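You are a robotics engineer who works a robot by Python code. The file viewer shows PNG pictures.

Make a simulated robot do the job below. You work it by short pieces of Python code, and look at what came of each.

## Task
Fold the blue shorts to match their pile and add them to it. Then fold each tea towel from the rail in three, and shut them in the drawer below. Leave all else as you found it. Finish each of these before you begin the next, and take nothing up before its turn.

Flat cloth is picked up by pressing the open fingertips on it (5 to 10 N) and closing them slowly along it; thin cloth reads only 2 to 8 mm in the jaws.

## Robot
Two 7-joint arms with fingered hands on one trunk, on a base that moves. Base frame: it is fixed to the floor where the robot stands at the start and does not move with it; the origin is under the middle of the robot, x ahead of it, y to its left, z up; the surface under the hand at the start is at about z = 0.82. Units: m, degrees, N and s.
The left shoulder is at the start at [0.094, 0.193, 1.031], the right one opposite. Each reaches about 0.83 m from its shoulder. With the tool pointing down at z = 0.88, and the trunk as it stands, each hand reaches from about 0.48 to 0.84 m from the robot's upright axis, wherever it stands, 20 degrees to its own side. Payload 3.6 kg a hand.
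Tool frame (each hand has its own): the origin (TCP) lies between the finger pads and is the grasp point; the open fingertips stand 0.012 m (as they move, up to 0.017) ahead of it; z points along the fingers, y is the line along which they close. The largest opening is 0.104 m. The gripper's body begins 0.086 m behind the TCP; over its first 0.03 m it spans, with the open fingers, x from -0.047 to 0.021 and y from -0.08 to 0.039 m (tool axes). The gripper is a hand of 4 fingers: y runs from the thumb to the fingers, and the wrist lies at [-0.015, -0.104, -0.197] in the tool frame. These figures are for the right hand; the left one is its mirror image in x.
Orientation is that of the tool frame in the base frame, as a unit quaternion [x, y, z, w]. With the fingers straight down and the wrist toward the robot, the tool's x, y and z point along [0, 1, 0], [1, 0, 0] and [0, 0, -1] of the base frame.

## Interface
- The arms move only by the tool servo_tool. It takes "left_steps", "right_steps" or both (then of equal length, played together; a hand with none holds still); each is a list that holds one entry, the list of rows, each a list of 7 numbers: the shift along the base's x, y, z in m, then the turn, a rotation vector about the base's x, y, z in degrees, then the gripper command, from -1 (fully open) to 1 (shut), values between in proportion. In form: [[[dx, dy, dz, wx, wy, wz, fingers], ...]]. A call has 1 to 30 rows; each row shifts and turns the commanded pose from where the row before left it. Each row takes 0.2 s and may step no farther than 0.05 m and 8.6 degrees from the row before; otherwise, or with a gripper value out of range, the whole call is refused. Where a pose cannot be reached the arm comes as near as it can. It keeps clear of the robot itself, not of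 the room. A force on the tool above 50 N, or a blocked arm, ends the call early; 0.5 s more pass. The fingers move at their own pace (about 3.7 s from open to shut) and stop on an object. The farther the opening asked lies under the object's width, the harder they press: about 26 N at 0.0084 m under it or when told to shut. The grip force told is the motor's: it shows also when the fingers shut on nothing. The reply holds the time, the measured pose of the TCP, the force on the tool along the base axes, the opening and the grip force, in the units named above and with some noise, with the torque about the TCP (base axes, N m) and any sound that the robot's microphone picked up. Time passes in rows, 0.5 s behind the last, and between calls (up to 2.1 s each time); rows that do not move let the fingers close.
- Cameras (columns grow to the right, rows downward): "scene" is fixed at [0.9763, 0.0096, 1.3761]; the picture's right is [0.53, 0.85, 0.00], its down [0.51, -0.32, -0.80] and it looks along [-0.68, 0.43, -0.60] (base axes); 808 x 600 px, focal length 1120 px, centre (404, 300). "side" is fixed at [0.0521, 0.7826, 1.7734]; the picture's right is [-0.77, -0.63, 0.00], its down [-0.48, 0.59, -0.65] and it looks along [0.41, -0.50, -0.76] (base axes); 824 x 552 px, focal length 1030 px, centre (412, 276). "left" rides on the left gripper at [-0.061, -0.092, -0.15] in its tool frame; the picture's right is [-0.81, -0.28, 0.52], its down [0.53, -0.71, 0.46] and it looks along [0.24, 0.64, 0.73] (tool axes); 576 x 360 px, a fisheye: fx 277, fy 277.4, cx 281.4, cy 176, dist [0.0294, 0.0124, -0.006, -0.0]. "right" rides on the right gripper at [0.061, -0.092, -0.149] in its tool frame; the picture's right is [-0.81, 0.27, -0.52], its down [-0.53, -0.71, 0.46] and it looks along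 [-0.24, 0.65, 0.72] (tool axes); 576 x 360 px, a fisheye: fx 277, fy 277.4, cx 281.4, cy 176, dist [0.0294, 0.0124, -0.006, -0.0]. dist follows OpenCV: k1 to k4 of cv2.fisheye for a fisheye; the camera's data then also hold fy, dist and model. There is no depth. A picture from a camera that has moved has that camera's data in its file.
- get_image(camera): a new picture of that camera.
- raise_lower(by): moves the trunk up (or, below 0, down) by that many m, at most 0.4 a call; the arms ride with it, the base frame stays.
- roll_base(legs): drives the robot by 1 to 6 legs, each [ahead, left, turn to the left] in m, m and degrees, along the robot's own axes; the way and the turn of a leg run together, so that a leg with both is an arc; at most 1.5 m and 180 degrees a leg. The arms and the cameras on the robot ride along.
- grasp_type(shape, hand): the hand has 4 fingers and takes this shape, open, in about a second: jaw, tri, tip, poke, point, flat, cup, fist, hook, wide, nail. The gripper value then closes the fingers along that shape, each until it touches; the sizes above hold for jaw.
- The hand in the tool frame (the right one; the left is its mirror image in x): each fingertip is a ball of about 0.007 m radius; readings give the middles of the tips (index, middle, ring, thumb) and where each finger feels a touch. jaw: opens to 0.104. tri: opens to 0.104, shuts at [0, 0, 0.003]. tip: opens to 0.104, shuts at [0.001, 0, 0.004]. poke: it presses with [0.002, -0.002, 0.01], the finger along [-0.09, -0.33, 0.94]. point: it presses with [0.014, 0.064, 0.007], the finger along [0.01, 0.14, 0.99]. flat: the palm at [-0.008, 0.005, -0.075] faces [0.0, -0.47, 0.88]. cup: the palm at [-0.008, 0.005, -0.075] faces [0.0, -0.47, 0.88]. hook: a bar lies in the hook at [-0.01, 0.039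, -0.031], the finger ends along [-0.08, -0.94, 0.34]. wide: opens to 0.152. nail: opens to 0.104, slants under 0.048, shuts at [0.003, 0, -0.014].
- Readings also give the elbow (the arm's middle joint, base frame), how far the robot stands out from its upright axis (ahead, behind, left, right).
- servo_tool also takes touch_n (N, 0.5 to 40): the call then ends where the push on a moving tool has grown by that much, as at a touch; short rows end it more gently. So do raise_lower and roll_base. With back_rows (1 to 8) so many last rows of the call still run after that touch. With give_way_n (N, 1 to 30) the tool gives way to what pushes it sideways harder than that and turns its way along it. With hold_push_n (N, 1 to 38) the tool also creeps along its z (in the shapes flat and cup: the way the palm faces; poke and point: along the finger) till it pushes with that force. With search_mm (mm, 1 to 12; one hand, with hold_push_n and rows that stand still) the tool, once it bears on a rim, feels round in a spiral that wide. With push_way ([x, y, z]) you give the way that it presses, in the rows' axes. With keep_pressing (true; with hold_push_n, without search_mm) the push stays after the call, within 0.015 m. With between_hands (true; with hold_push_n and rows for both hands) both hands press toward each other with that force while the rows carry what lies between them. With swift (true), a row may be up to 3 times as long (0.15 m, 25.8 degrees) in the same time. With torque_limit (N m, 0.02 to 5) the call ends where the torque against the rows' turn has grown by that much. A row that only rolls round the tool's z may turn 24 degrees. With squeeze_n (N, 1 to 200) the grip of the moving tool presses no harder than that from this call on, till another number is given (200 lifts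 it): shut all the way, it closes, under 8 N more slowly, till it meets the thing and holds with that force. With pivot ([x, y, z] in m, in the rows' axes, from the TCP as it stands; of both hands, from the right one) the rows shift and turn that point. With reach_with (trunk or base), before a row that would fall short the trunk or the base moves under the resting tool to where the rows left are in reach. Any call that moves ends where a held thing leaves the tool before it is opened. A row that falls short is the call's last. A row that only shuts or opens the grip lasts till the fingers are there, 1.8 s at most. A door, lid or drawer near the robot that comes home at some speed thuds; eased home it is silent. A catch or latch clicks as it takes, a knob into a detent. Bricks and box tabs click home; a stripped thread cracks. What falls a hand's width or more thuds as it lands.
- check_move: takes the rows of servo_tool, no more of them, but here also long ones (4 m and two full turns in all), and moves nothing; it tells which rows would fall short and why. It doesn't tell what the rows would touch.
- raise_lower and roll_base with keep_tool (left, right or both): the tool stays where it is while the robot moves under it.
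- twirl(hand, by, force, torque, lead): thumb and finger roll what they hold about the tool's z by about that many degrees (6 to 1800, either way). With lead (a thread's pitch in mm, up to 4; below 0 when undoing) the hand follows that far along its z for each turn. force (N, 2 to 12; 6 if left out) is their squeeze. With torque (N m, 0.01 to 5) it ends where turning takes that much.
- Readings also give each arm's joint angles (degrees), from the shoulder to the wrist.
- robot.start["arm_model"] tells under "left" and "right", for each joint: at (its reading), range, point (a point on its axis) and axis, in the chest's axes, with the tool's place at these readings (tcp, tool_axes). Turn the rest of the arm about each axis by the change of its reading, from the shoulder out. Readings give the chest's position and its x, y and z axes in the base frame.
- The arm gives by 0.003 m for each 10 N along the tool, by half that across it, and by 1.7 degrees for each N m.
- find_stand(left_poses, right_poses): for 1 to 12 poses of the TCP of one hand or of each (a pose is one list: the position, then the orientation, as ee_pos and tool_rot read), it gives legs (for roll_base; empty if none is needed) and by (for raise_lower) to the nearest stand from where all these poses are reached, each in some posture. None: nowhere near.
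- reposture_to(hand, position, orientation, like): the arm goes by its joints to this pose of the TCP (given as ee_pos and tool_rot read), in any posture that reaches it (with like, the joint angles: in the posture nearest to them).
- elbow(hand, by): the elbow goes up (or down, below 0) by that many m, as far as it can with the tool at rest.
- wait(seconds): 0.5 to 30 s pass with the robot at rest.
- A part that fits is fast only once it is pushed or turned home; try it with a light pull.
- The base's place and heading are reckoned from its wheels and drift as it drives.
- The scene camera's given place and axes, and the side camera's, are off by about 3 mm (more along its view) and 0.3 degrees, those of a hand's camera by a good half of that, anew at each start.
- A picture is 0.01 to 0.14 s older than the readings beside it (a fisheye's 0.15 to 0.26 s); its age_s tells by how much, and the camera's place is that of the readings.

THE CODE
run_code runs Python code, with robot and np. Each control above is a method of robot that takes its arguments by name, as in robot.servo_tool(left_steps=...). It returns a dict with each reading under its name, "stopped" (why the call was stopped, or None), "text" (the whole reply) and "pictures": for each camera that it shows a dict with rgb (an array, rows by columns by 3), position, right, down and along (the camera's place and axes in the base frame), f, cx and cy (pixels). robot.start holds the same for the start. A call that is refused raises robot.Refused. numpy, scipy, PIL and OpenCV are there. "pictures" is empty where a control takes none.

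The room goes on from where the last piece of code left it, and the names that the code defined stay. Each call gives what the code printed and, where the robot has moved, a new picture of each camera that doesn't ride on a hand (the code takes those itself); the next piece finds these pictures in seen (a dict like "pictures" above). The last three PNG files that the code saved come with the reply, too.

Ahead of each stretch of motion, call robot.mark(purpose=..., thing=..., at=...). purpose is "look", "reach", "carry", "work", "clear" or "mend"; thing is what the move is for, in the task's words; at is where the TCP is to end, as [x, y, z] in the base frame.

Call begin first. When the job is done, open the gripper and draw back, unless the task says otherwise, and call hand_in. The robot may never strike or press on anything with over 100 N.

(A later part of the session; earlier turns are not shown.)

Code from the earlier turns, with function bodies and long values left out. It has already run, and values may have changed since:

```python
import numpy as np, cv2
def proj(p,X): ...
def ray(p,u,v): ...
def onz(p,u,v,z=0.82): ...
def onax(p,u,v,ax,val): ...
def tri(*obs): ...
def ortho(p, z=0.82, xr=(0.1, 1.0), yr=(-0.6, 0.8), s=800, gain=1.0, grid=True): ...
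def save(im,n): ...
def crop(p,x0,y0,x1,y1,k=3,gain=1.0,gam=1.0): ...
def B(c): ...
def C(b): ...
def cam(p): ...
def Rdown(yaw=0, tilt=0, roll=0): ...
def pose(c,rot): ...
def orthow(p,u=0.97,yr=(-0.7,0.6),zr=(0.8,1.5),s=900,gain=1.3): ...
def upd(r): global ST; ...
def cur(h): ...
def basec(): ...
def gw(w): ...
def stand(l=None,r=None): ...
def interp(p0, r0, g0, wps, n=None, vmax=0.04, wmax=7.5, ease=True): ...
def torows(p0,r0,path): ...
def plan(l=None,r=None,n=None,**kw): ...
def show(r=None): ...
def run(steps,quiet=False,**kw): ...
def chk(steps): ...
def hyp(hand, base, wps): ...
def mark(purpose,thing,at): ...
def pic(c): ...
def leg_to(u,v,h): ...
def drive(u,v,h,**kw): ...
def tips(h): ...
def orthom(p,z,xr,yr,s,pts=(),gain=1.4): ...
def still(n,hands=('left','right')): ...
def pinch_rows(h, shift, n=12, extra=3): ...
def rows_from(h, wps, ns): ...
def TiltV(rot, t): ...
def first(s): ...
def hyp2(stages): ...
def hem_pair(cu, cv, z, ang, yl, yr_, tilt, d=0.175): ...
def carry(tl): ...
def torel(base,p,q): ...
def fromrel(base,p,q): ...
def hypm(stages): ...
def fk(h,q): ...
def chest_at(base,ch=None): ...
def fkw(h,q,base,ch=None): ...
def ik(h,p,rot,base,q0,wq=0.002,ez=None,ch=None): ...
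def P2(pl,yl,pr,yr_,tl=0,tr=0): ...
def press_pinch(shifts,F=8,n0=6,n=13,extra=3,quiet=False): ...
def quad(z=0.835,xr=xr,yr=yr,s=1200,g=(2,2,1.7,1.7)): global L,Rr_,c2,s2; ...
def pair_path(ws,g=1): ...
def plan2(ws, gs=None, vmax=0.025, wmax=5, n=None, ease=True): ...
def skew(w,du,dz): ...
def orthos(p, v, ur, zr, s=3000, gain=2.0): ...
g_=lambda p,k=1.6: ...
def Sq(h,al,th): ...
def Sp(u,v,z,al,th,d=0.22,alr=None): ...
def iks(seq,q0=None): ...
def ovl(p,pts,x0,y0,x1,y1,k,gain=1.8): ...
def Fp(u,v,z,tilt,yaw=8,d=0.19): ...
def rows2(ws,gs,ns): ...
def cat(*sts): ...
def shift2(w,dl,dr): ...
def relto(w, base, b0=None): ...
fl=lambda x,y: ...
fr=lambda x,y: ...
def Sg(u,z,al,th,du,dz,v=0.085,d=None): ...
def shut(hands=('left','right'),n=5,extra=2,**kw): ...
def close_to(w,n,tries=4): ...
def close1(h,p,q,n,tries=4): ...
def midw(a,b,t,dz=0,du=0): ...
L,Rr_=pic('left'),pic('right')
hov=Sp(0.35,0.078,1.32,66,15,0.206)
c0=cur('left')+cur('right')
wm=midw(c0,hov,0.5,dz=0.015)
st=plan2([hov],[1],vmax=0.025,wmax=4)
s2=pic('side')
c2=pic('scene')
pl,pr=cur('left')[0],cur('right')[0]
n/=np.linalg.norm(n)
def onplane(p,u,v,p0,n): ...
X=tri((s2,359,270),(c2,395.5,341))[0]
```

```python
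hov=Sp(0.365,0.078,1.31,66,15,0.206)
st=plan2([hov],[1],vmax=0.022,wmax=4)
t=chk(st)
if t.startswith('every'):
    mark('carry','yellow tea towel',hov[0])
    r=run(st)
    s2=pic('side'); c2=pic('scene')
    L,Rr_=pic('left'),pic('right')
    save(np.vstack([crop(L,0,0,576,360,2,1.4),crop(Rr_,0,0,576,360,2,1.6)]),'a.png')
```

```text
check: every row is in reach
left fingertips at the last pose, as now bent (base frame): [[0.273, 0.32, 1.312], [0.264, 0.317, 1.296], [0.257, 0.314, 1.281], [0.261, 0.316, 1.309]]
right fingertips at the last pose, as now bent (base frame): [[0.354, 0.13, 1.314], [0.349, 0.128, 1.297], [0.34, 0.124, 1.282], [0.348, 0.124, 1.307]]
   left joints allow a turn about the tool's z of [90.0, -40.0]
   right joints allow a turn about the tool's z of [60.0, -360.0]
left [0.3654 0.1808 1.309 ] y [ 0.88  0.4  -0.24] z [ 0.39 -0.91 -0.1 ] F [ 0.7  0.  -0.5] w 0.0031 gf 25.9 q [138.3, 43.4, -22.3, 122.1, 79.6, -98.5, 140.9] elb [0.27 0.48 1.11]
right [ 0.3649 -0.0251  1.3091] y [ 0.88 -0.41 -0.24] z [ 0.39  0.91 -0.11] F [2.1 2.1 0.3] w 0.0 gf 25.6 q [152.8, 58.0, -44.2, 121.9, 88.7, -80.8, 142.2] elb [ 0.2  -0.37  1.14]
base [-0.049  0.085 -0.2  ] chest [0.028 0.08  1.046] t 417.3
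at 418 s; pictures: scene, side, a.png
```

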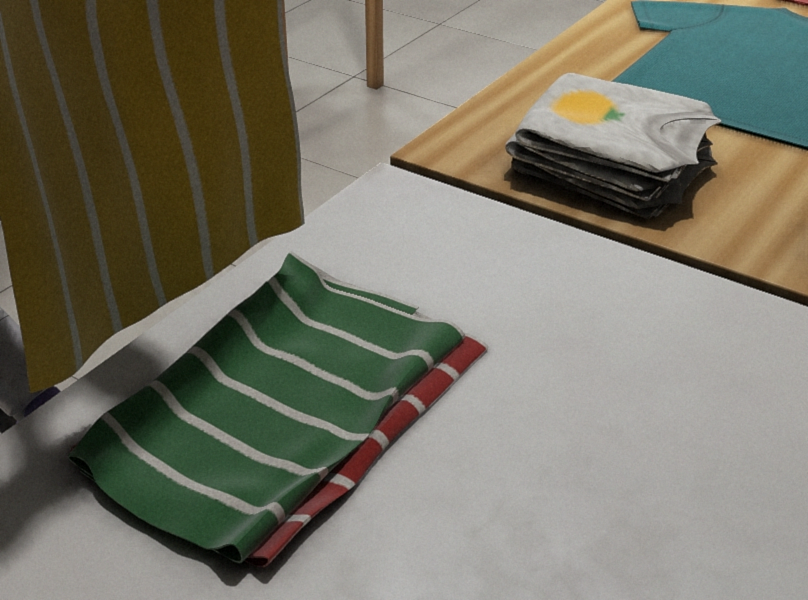

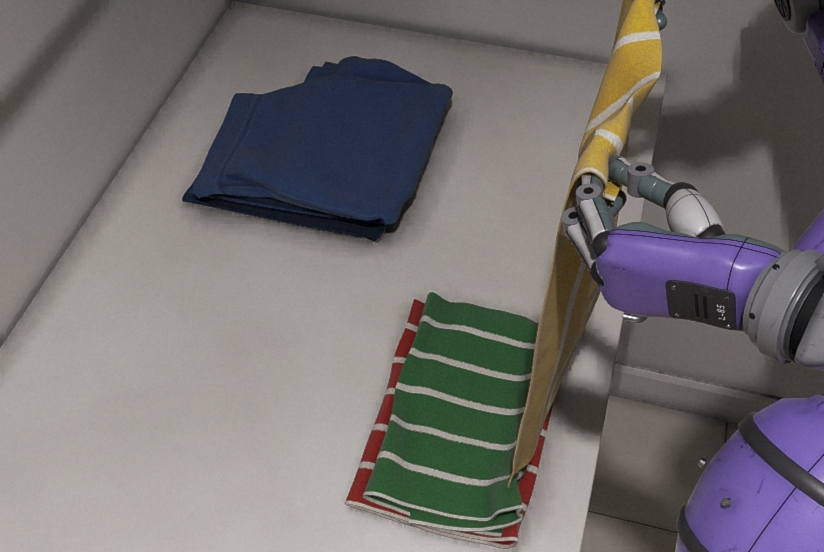

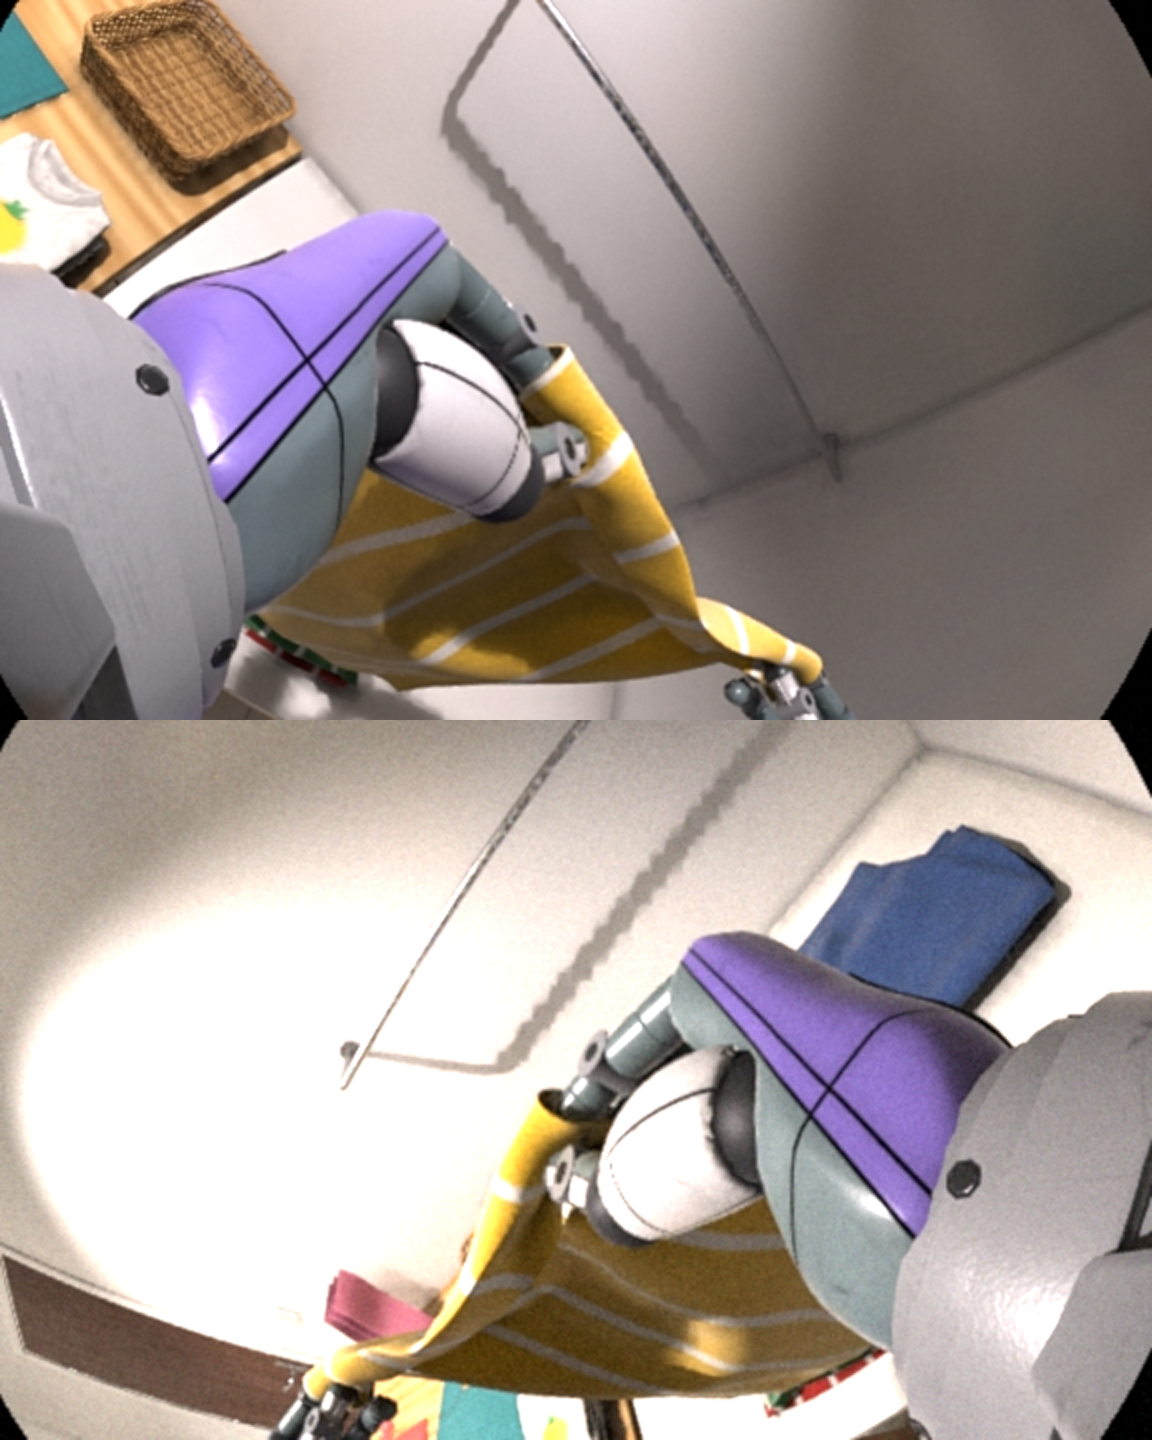

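```python
s2=pic('side'); c2=pic('scene'); L,Rr_=pic('left'),pic('right')
save(np.hstack([crop(c2,0,180,340,430,3,2.0),crop(s2,470,330,600,520,4,1.6)[:750]]),'a.png')
save(np.hstack([crop(L,100,280,260,360,5,1.6),crop(Rr_,340,280,500,360,5,1.6)]),'b.png')
save(crop(s2,540,0,700,260,5,1.4),'c.png')
```

```text
at 418 s; pictures: a.png, b.png, c.png
```

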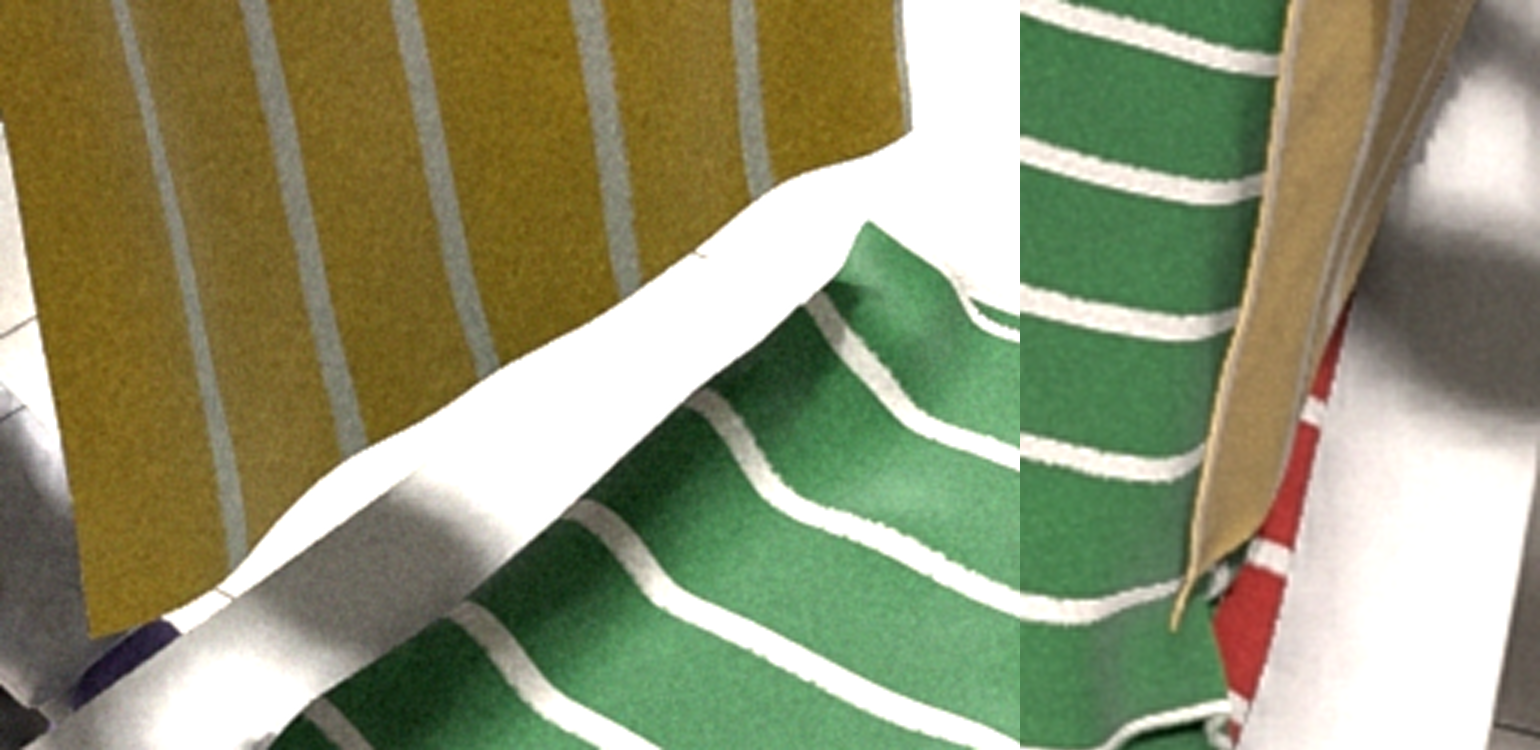

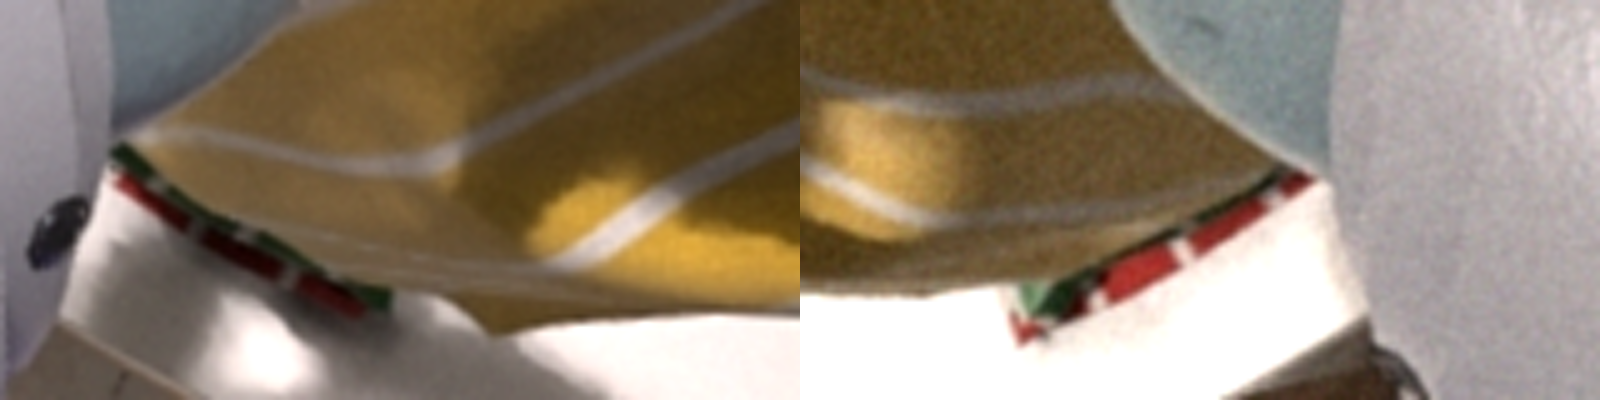

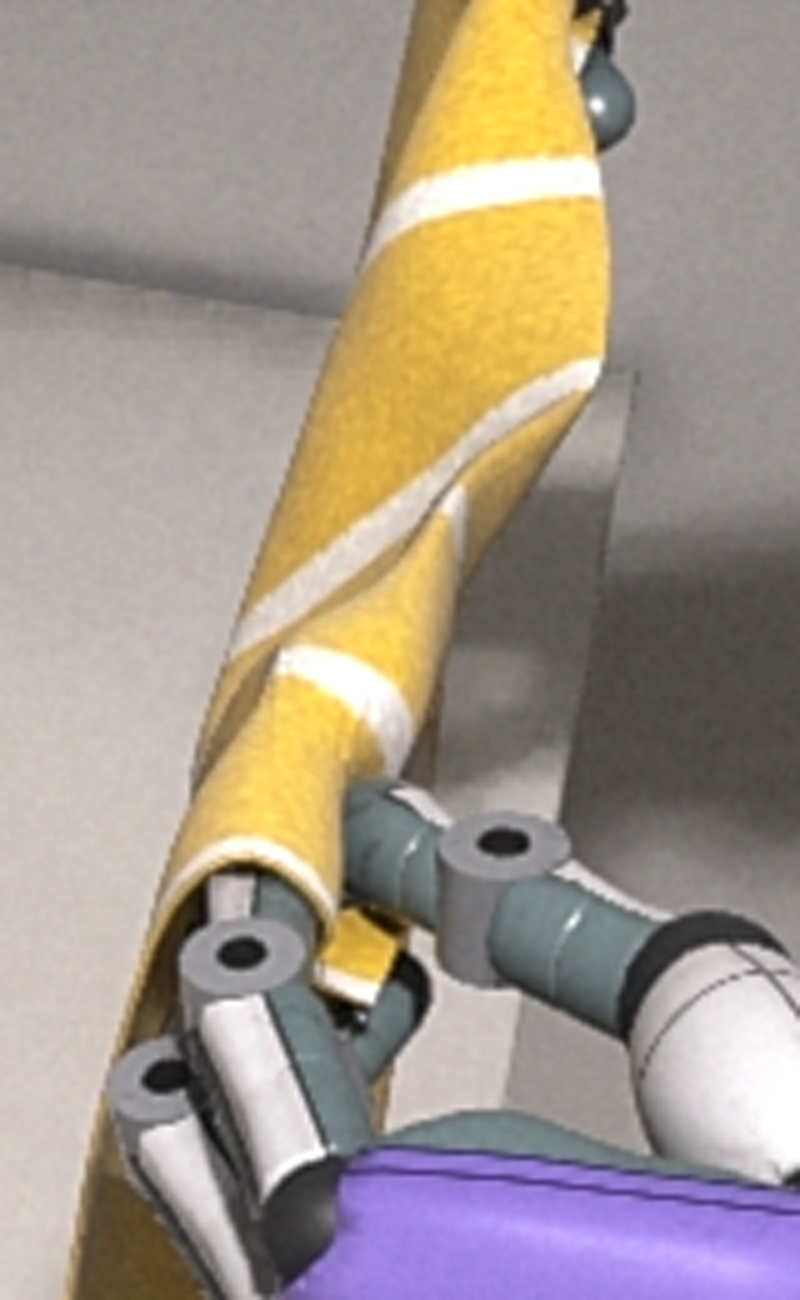

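```python
print('L',tri((s2,470+(1174-1020)/4,330+630/4),(c2,912/3,180+130/3)))
print('R',tri((L,100+498/5,280+336/5),(c2,90/3,180+638/3)))
for z in (0.885,0.895):
    print(z,[onz(c2,x/3,180+y/3,z).round(3).tolist() for x,y in [(912,130),(762,198),(630,293),(490,372),(355,455),(238,570),(90,638)]])
print('ridge',tri((s2,320+1010/5,270+1185/5),(c2,868/3,180+222/3)))
```

```text
L (array([0.407 , 0.1943, 0.8908]), [[0.2, -0.1], [0.2, 0.1]])
R (array([ 0.3925, -0.0713,  0.8975]), [[0.2, 0.4], [1.5, 0.2]])
0.885 [[0.401, 0.201, 0.885], [0.389, 0.153, 0.885], [0.389, 0.102, 0.885], [0.383, 0.058, 0.885], [0.379, 0.016, 0.885], [0.388, -0.029, 0.885], [0.378, -0.064, 0.885]]
0.895 [[0.411, 0.189, 0.895], [0.399, 0.142, 0.895], [0.399, 0.092, 0.895], [0.393, 0.049, 0.895], [0.39, 0.008, 0.895], [0.398, -0.036, 0.895], [0.389, -0.07, 0.895]]
ridge (array([0.3911, 0.1923, 0.8562]), [[0.4, -0.2], [0.4, 0.2]])
at 418 s; pictures: none, as the robot has not moved
```

```python
Dg=0.216; vy=0.086
ws=[Sg(0.362,1.262,66,15,0.001,-0.002,v=vy),Sg(0.412,1.222,65,16,0.001,-0.002,v=vy),Sg(0.568,1.09,59,21,0.001,-0.002,v=vy-0.002,d=0.214),Sg(0.738,0.950,53,28,0.001,-0.001,v=vy-0.004,d=0.212)]
iks([(tuple(basec().round(3).tolist()),ws)])
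st=plan2(ws[:2],[1,1],vmax=0.012,wmax=4)
t=chk(st)
if t.startswith('every'):
    mark('work','yellow tea towel',ws[-1][0])
    r=run(st)
```

```text
(-0.049, 0.085, -0.2) [0.36 0.09 1.26] [130, 48, -18, 131, 81, -96, 143] e0.0 el[0.26 0.5  1.07] | [147, 64, -44, 131, 87, -75, 145] e0.0 el[ 0.18 -0.38  1.1 ]
(-0.049, 0.085, -0.2) [0.41 0.09 1.22] [119, 50, -20, 131, 73, -90, 139] e0.0 el[0.26 0.51 1.03] | [139, 66, -48, 132, 79, -69, 144] e0.0 el[ 0.18 -0.38  1.08]
(-0.049, 0.085, -0.2) [0.57 0.08 1.09] [101, 46, -33, 118, 51, -72, 130] e0.0 el[0.26 0.49 0.96] | [121, 57, -61, 118, 55, -56, 142] e0.0 el[ 0.23 -0.36  1.03]
(-0.049, 0.085, -0.2) [0.74 0.08 0.95] [101, 29, -44, 77, 42, -53, 115] e0.0 el[0.31 0.41 0.93] | [115, 36, -70, 76, 51, -41, 128] e0.0 el[ 0.31 -0.27  0.99]
check: every row is in reach
left fingertips at the last pose, as now bent (base frame): [[0.309, 0.351, 1.226], [0.3, 0.348, 1.211], [0.292, 0.345, 1.196], [0.298, 0.347, 1.225]]
right fingertips at the last pose, as now bent (base frame): [[0.396, 0.153, 1.225], [0.392, 0.15, 1.208], [0.382, 0.146, 1.193], [0.39, 0.147, 1.218]]
   left joints allow a turn about the tool's z of [90.0, -50.0]
   right joints allow a turn about the tool's z of [70.0, -360.0]
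left [0.4107 0.1933 1.224 ] y [ 0.87  0.43 -0.25] z [ 0.41 -0.9  -0.12] F [-0.1  0.2  0. ] w 0.0031 gf 25.9 q [117.8, 50.0, -18.7, 131.7, 73.3, -89.4, 138.0] elb [0.25 0.51 1.03]
right [ 0.4132 -0.0223  1.2205] y [ 0.87 -0.42 -0.25] z [ 0.4   0.91 -0.11] F [1.8 1.7 0.4] w 0.0 gf 25.9 q [137.0, 64.5, -46.7, 132.3, 77.6, -69.5, 144.8] elb [ 0.19 -0.39  1.08]
base [-0.049  0.085 -0.2  ] chest [0.028 0.08  1.046] t 421.4
at 422 s; pictures: scene, side
```

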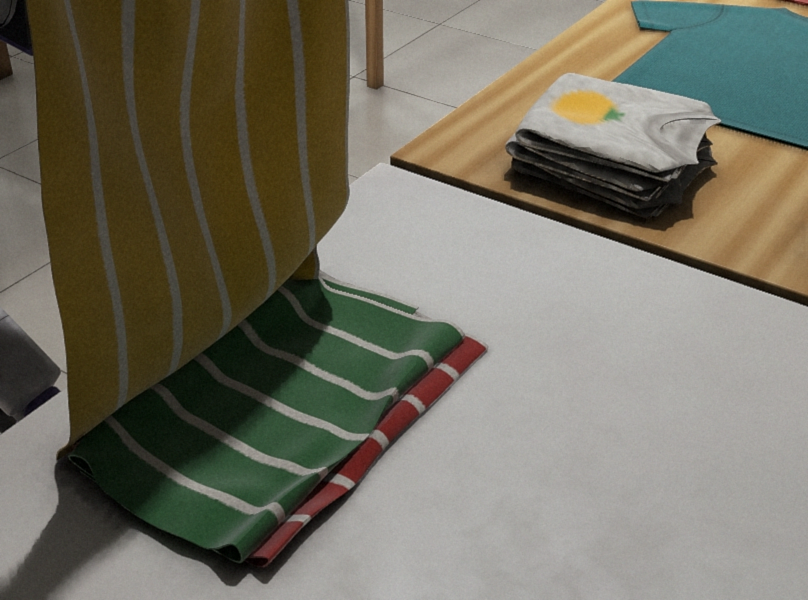

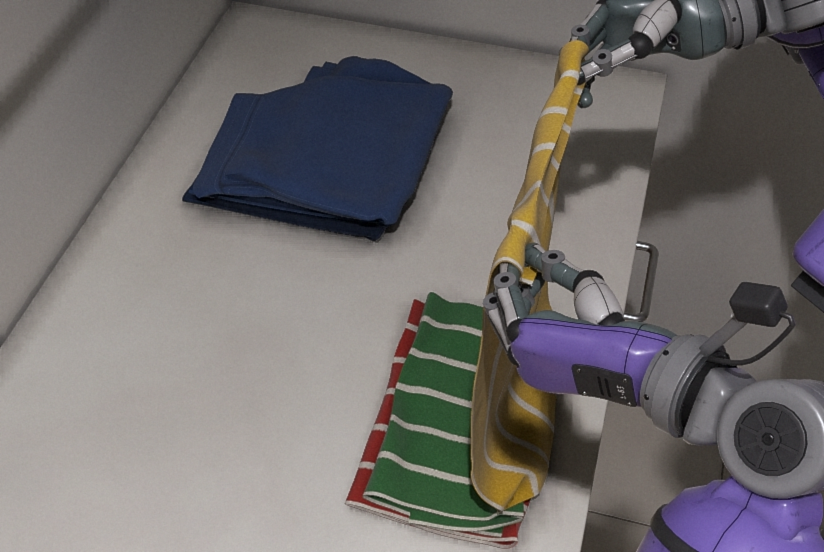

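```python
s2=pic('side'); c2=pic('scene'); L,Rr_=pic('left'),pic('right')
save(np.hstack([crop(c2,240,170,390,330,5,2.2),crop(s2,450,400,580,552,6,1.6)[:800]]),'a.png')
save(np.vstack([crop(L,0,0,576,360,2,1.4),crop(Rr_,0,0,576,360,2,1.6)]),'b.png')
```

```text
at 422 s; pictures: a.png, b.png
```

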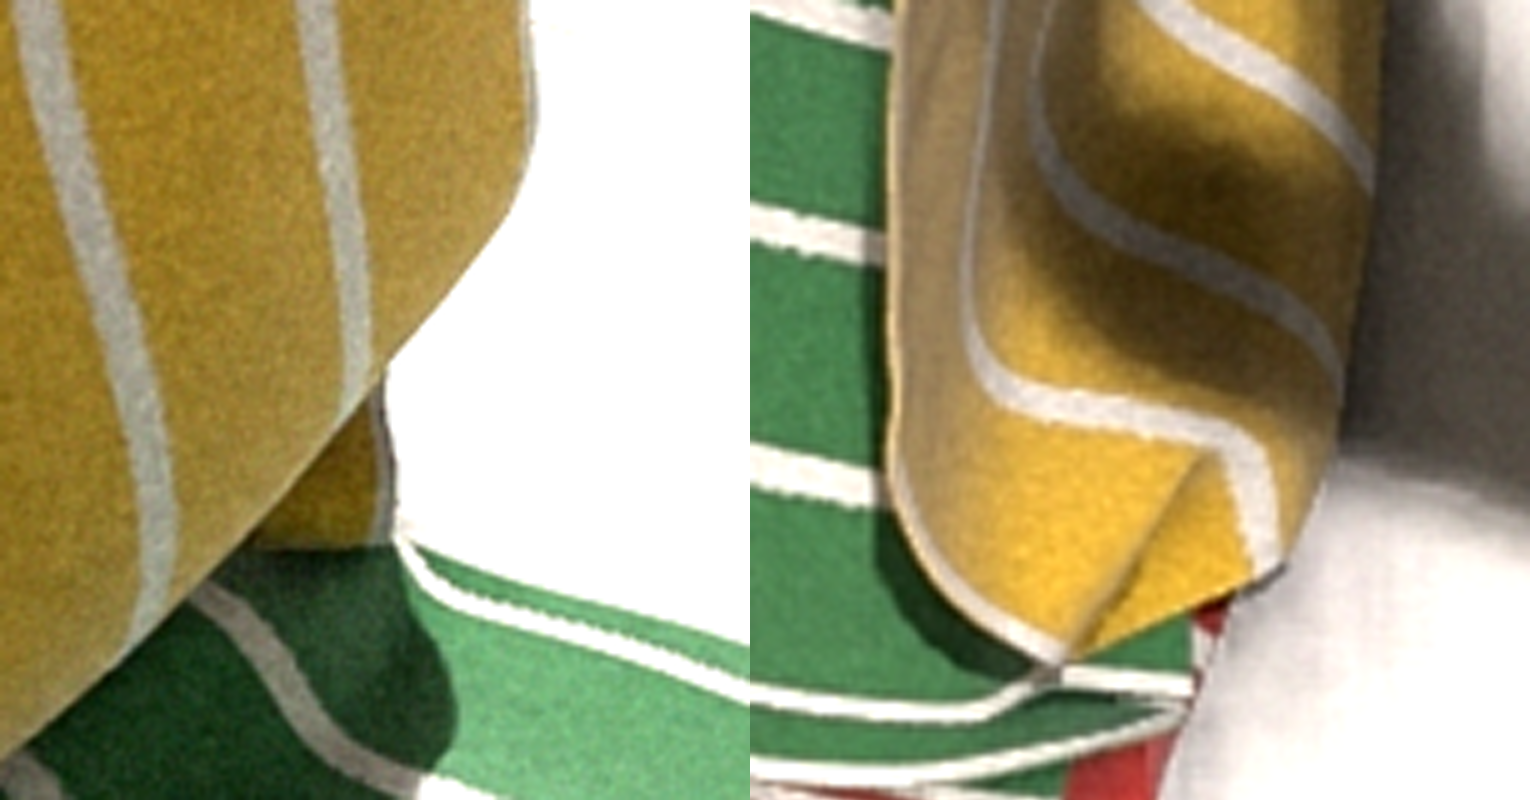

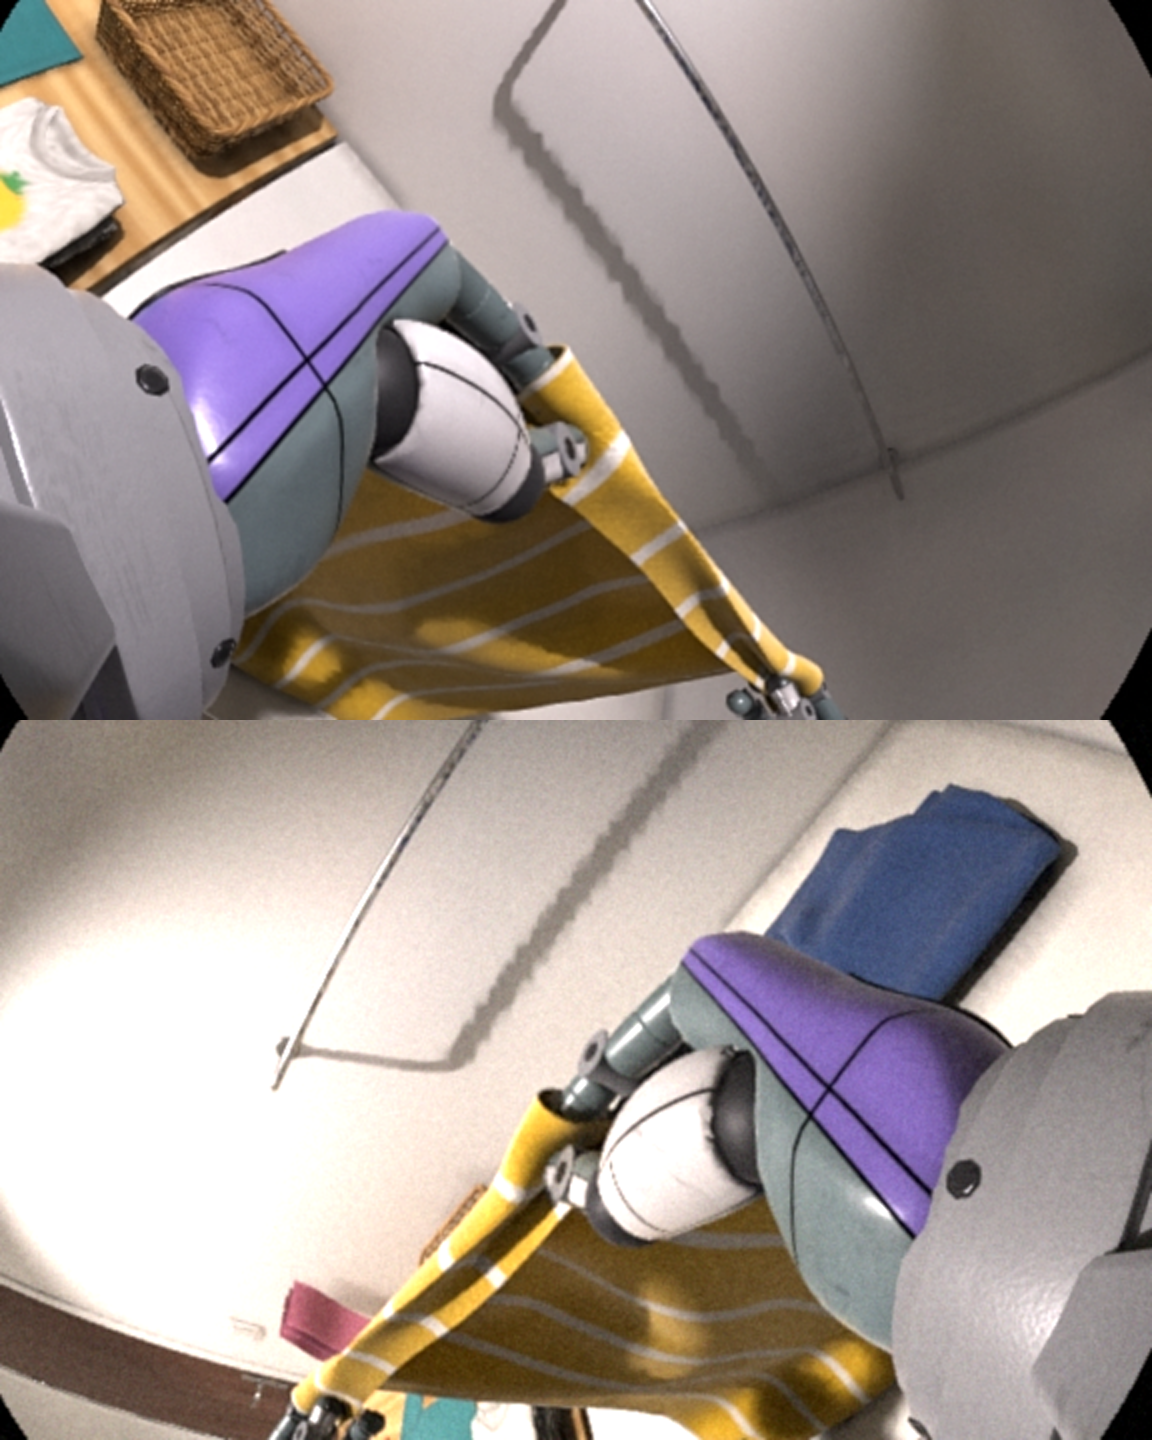

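```python
w=Sg(0.508,1.183,62,18,0.001,-0.002,v=vy,d=0.215)
st=plan2([w],[1],vmax=0.016,wmax=4)
r=run(st)
s2=pic('side'); c2=pic('scene'); L,Rr_=pic('left'),pic('right')
save(np.hstack([crop(c2,240,170,440,370,4,2.2),crop(s2,400,400,580,552,5,1.6)[:760].repeat(1,0) if False else np.vstack([crop(s2,400,400,580,552,5,1.6),np.zeros((40,900,3),np.uint8)])]),'a.png')
```

```text
left joints allow a turn about the tool's z of [360.0, -70.0]
   right joints allow a turn about the tool's z of [110.0, -360.0]
left [0.5073 0.1946 1.1856] y [ 0.84  0.46 -0.27] z [ 0.44 -0.89 -0.14] F [ 0.4 -0.6  0.2] w 0.0031 gf 26.5 q [110.7, 45.9, -25.3, 121.0, 61.7, -81.1, 128.8] elb [0.27 0.49 1.  ]
right [ 0.5089 -0.021   1.1813] y [ 0.84 -0.47 -0.28] z [ 0.45  0.88 -0.15] F [1.8 1.8 0.7] w 0.0 gf 26.2 q [131.0, 58.0, -54.7, 121.6, 66.3, -64.7, 140.7] elb [ 0.23 -0.36  1.07]
base [-0.049  0.085 -0.2  ] chest [0.028 0.08  1.045] t 424.6
at 425 s; pictures: scene, side, a.png
```

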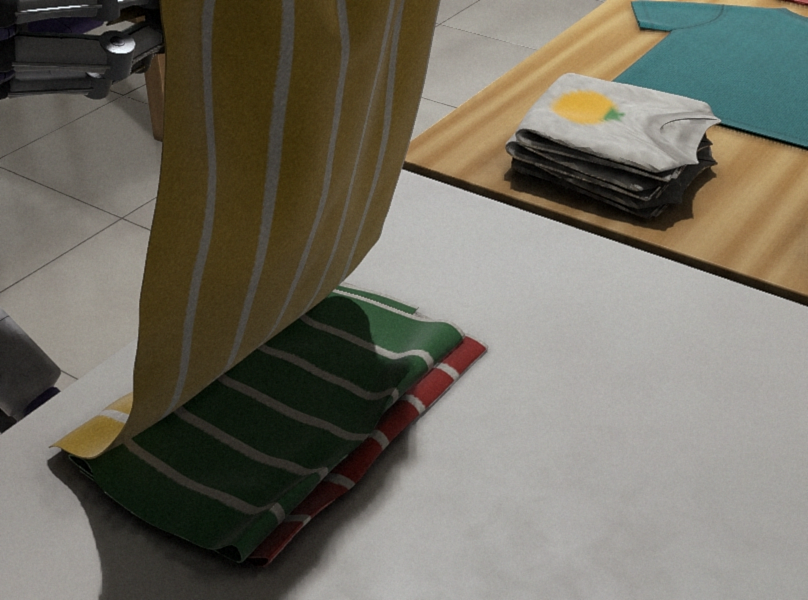

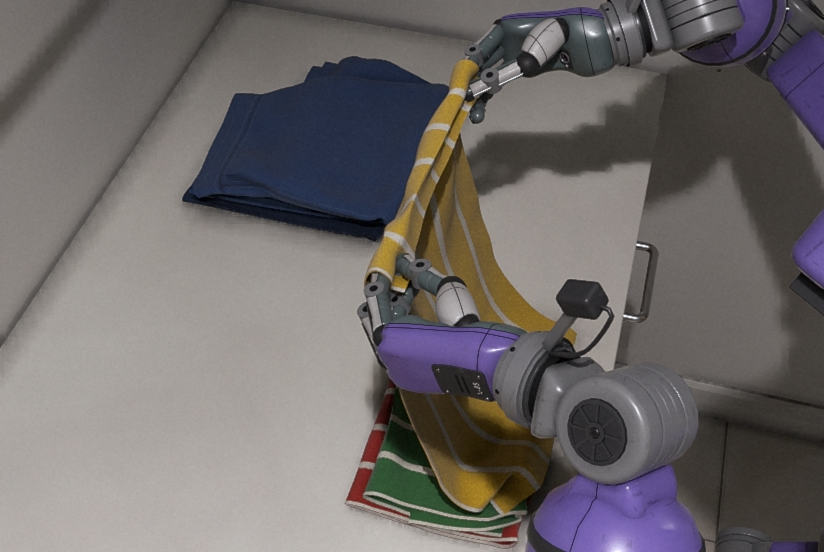

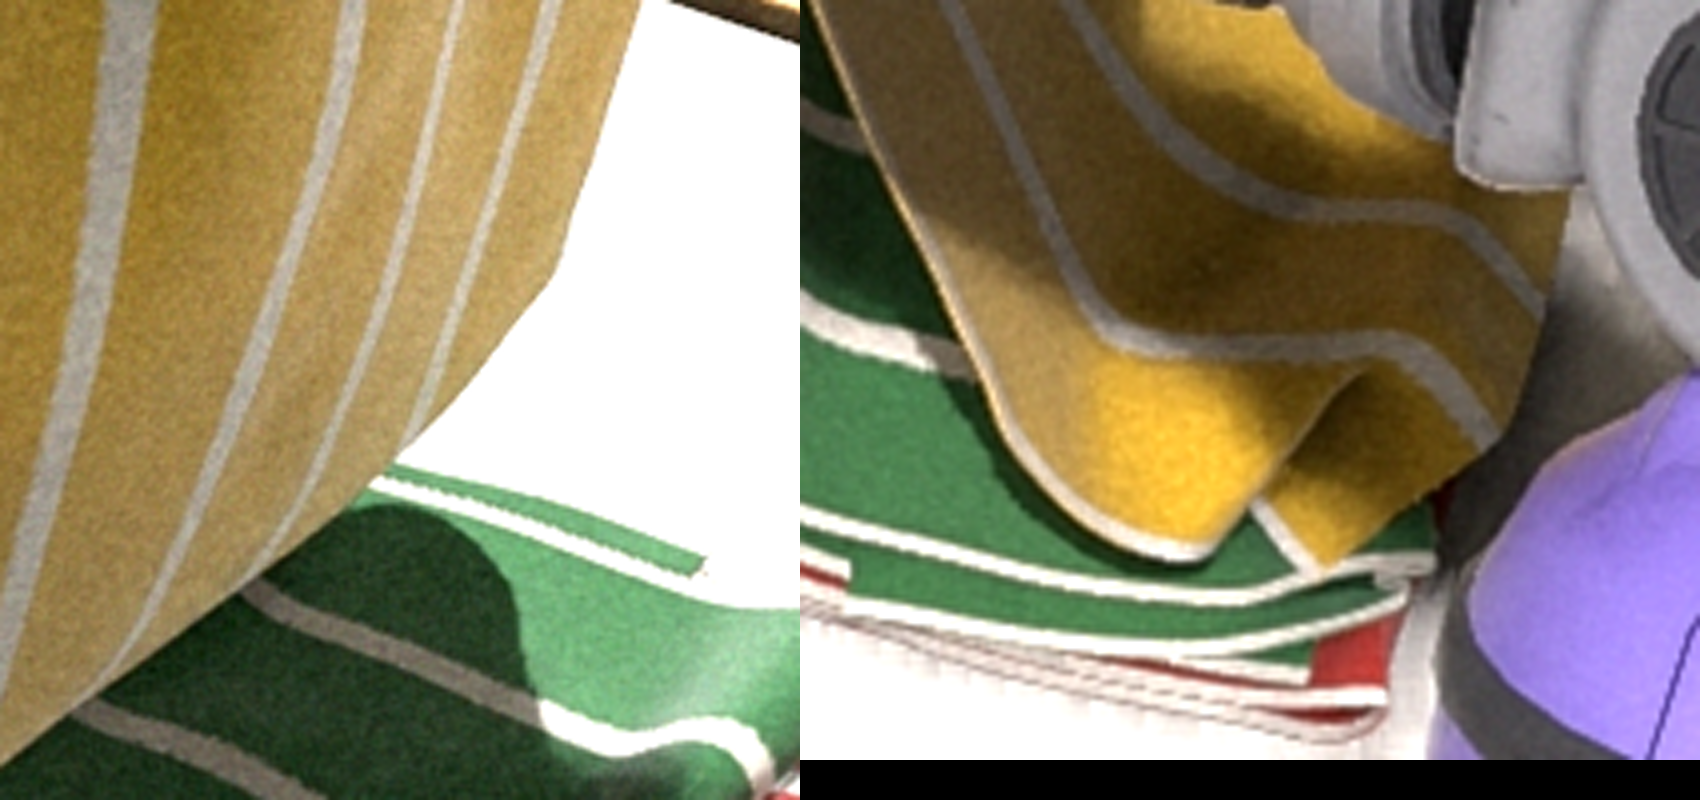

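```python
print('Rcorner',tri((c2,49,446),(s2,576,337)))
for px in [(400+(1320-800)/5,400+570/5),(400+(1495-800)/5,400+445/5),(400+(1545-800)/5,400+315/5)]:
    print(onz(s2,*px,0.848).round(3))
save(np.vstack([crop(L,0,0,576,360,2,1.4),crop(Rr_,0,0,576,360,2,1.6)]),'b.png')
```

```text
Rcorner (array([ 0.3739, -0.0552,  0.8265]), [[2.5, 0.8], [1.4, -0.8]])
[0.407 0.2   0.848]
[0.379 0.164 0.848]
[0.375 0.132 0.848]
at 425 s; pictures: b.png
```

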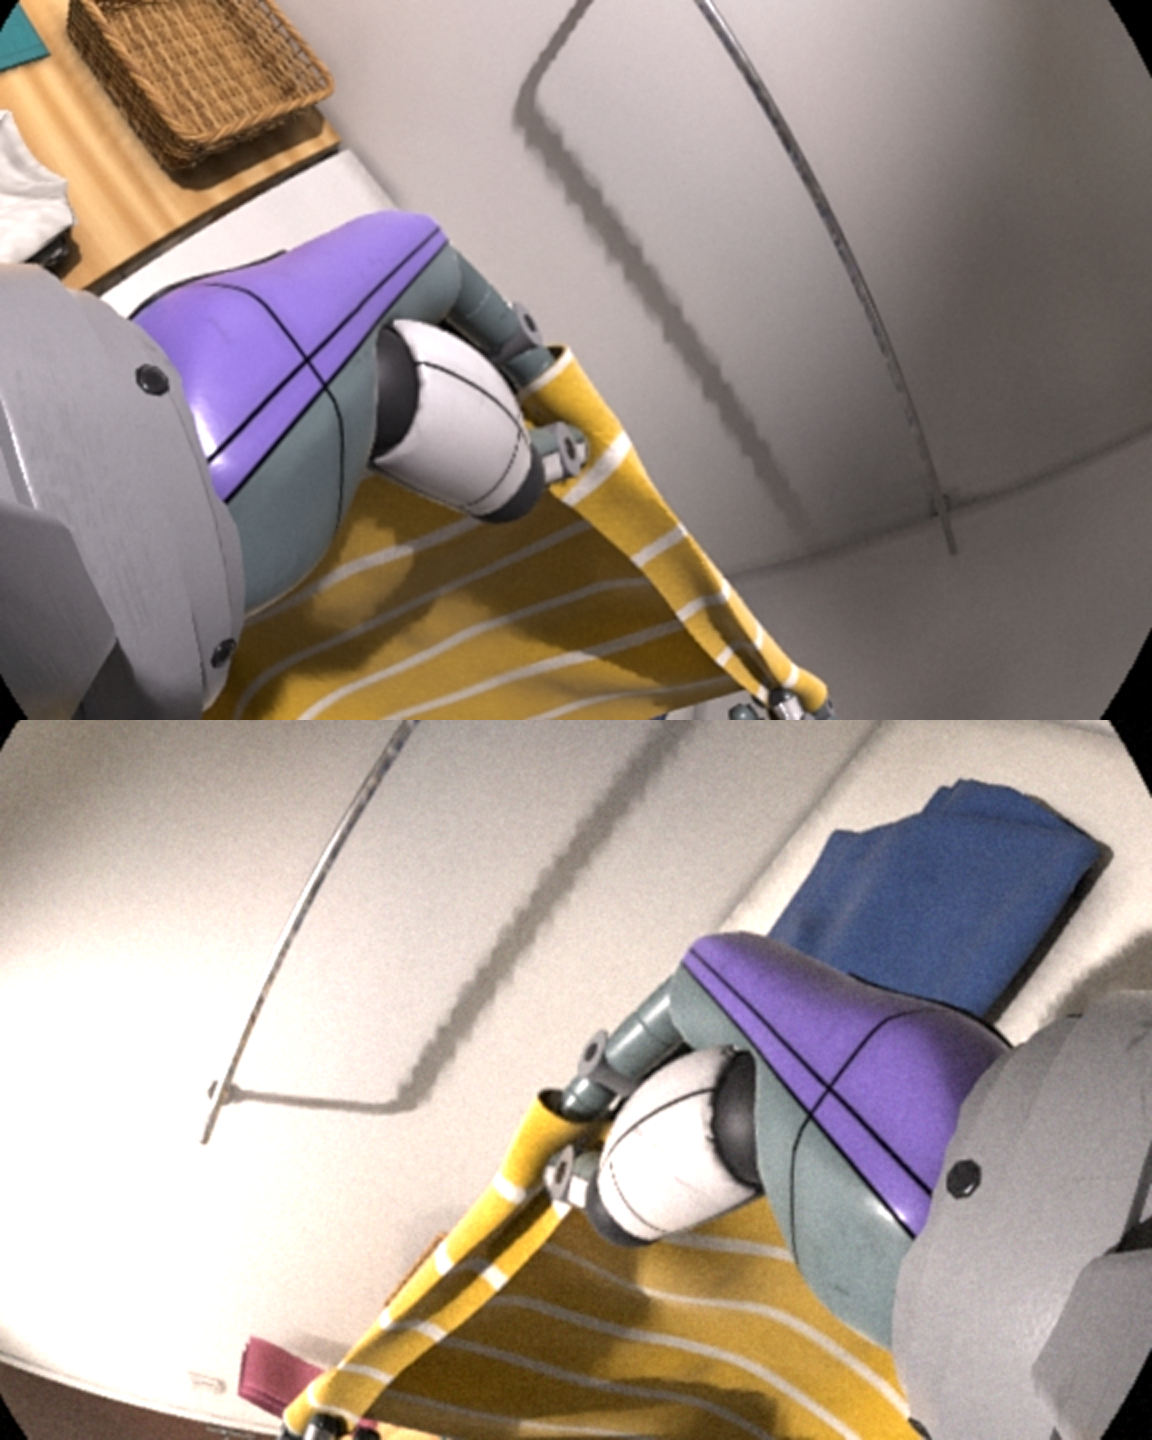

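```python
w=Sg(0.533,1.185,61,18,-0.002,-0.003,v=vy,d=0.215)
st=plan2([w],[1],vmax=0.008,wmax=4)
r=run(st)
s2=pic('side'); c2=pic('scene'); L,Rr_=pic('left'),pic('right')
save(np.hstack([crop(c2,0,330,200,530,4,2.2),np.vstack([crop(s2,400,400,580,552,5,1.6),np.zeros((40,900,3),np.uint8)])]),'a.png')
```

```text
left joints allow a turn about the tool's z of [360.0, -70.0]
   right joints allow a turn about the tool's z of [110.0, -360.0]
left [0.5349 0.193  1.1878] y [ 0.83  0.49 -0.27] z [ 0.46 -0.87 -0.15] F [ 0.  -0.7 -0.2] w 0.0031 gf 25.9 q [112.2, 43.1, -27.9, 116.0, 58.6, -80.5, 126.8] elb [0.28 0.47 1.  ]
right [ 0.5309 -0.0219  1.1818] y [ 0.83 -0.49 -0.27] z [ 0.46  0.87 -0.15] F [1.9 1.9 0.4] w 0.0 gf 26.4 q [131.3, 56.2, -56.8, 117.9, 64.4, -63.4, 139.3] elb [ 0.24 -0.36  1.07]
base [-0.049  0.085 -0.2  ] chest [0.028 0.08  1.046] t 426.5
at 427 s; pictures: scene, side, a.png
```

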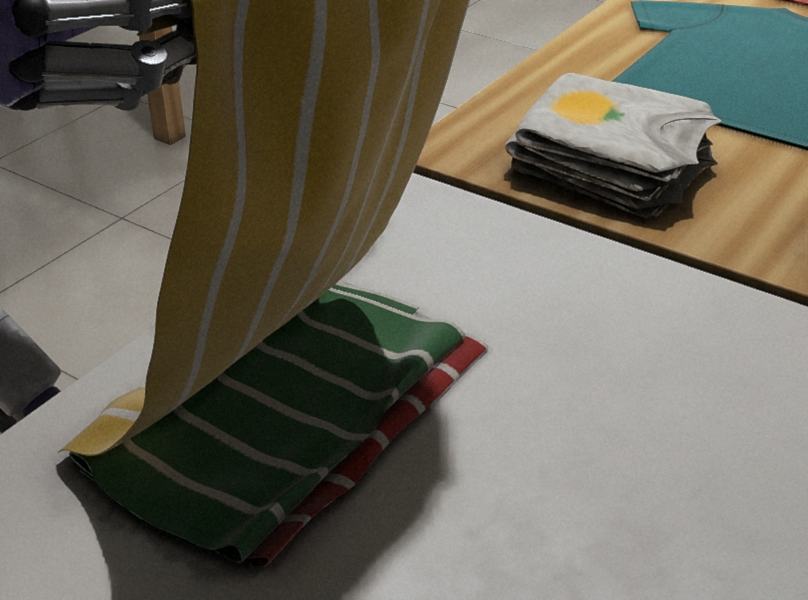

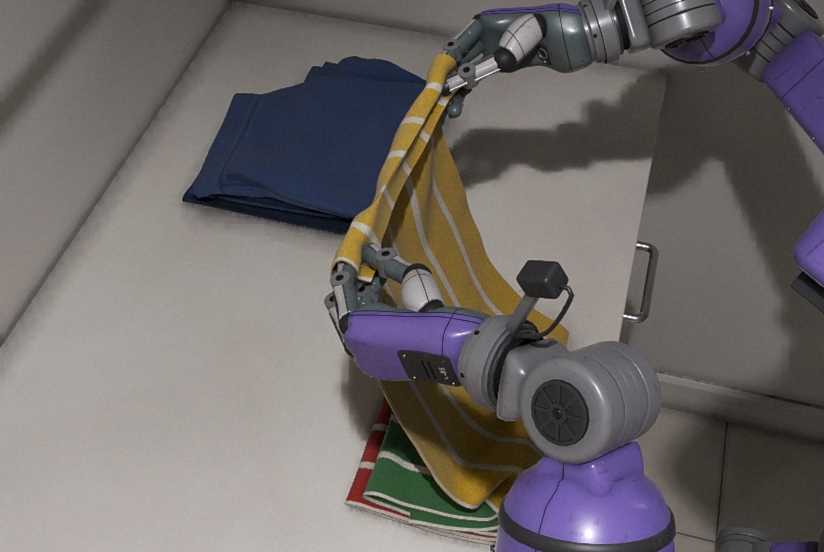

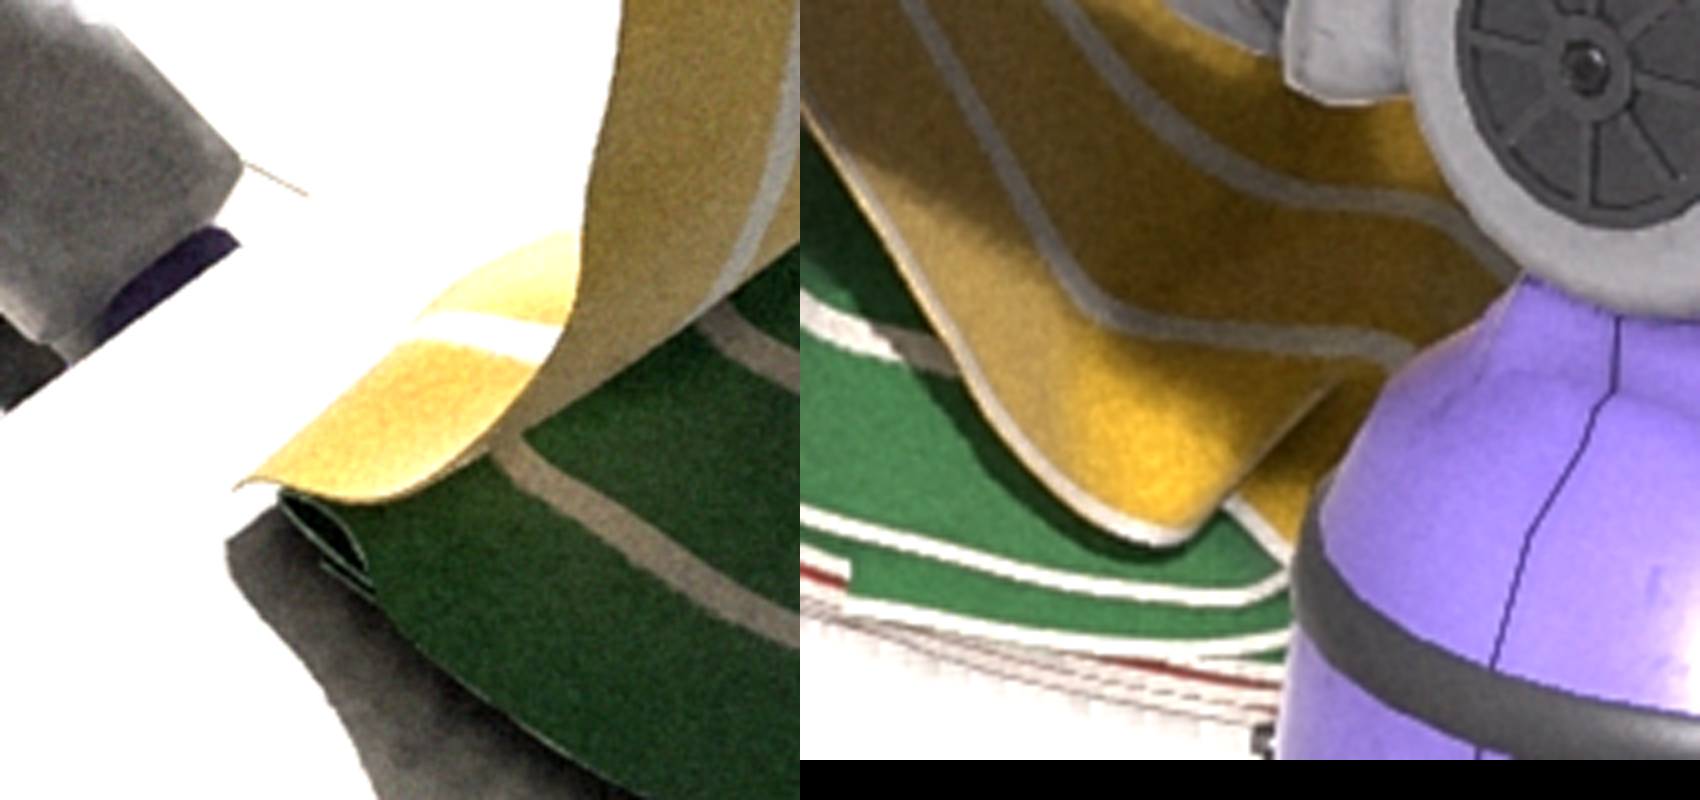

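```python
w=Sg(0.556,1.185,60,18,-0.005,-0.003,v=vy+0.002,d=0.215)
st=plan2([w],[1],vmax=0.008,wmax=4)
r=run(st)
s2=pic('side'); c2=pic('scene'); L,Rr_=pic('left'),pic('right')
save(np.hstack([crop(c2,0,330,200,530,4,2.2),np.vstack([crop(s2,400,400,580,552,5,1.6),np.zeros((40,900,3),np.uint8)])]),'a.png')
save(np.vstack([crop(L,0,0,576,360,2,1.4),crop(Rr_,0,0,576,360,2,1.6)]),'b.png')
```

```text
left joints allow a turn about the tool's z of [360.0, -80.0]
   right joints allow a turn about the tool's z of [110.0, -360.0]
left [0.5614 0.1954 1.1879] y [ 0.82  0.5  -0.27] z [ 0.48 -0.86 -0.16] F [-0.3 -0.4  0. ] w 0.0031 gf 25.7 q [113.3, 41.0, -29.5, 110.6, 56.8, -79.3, 123.8] elb [0.29 0.47 1.  ]
right [ 0.5519 -0.0191  1.1817] y [ 0.83 -0.5  -0.26] z [ 0.47  0.87 -0.15] F [1.7 2.  0.5] w 0.0 gf 26.0 q [131.0, 53.4, -57.5, 114.0, 62.5, -62.9, 137.8] elb [ 0.25 -0.35  1.07]
base [-0.049  0.085 -0.2  ] chest [0.028 0.08  1.046] t 428.2
at 430 s; pictures: scene, side, a.png, b.png
```

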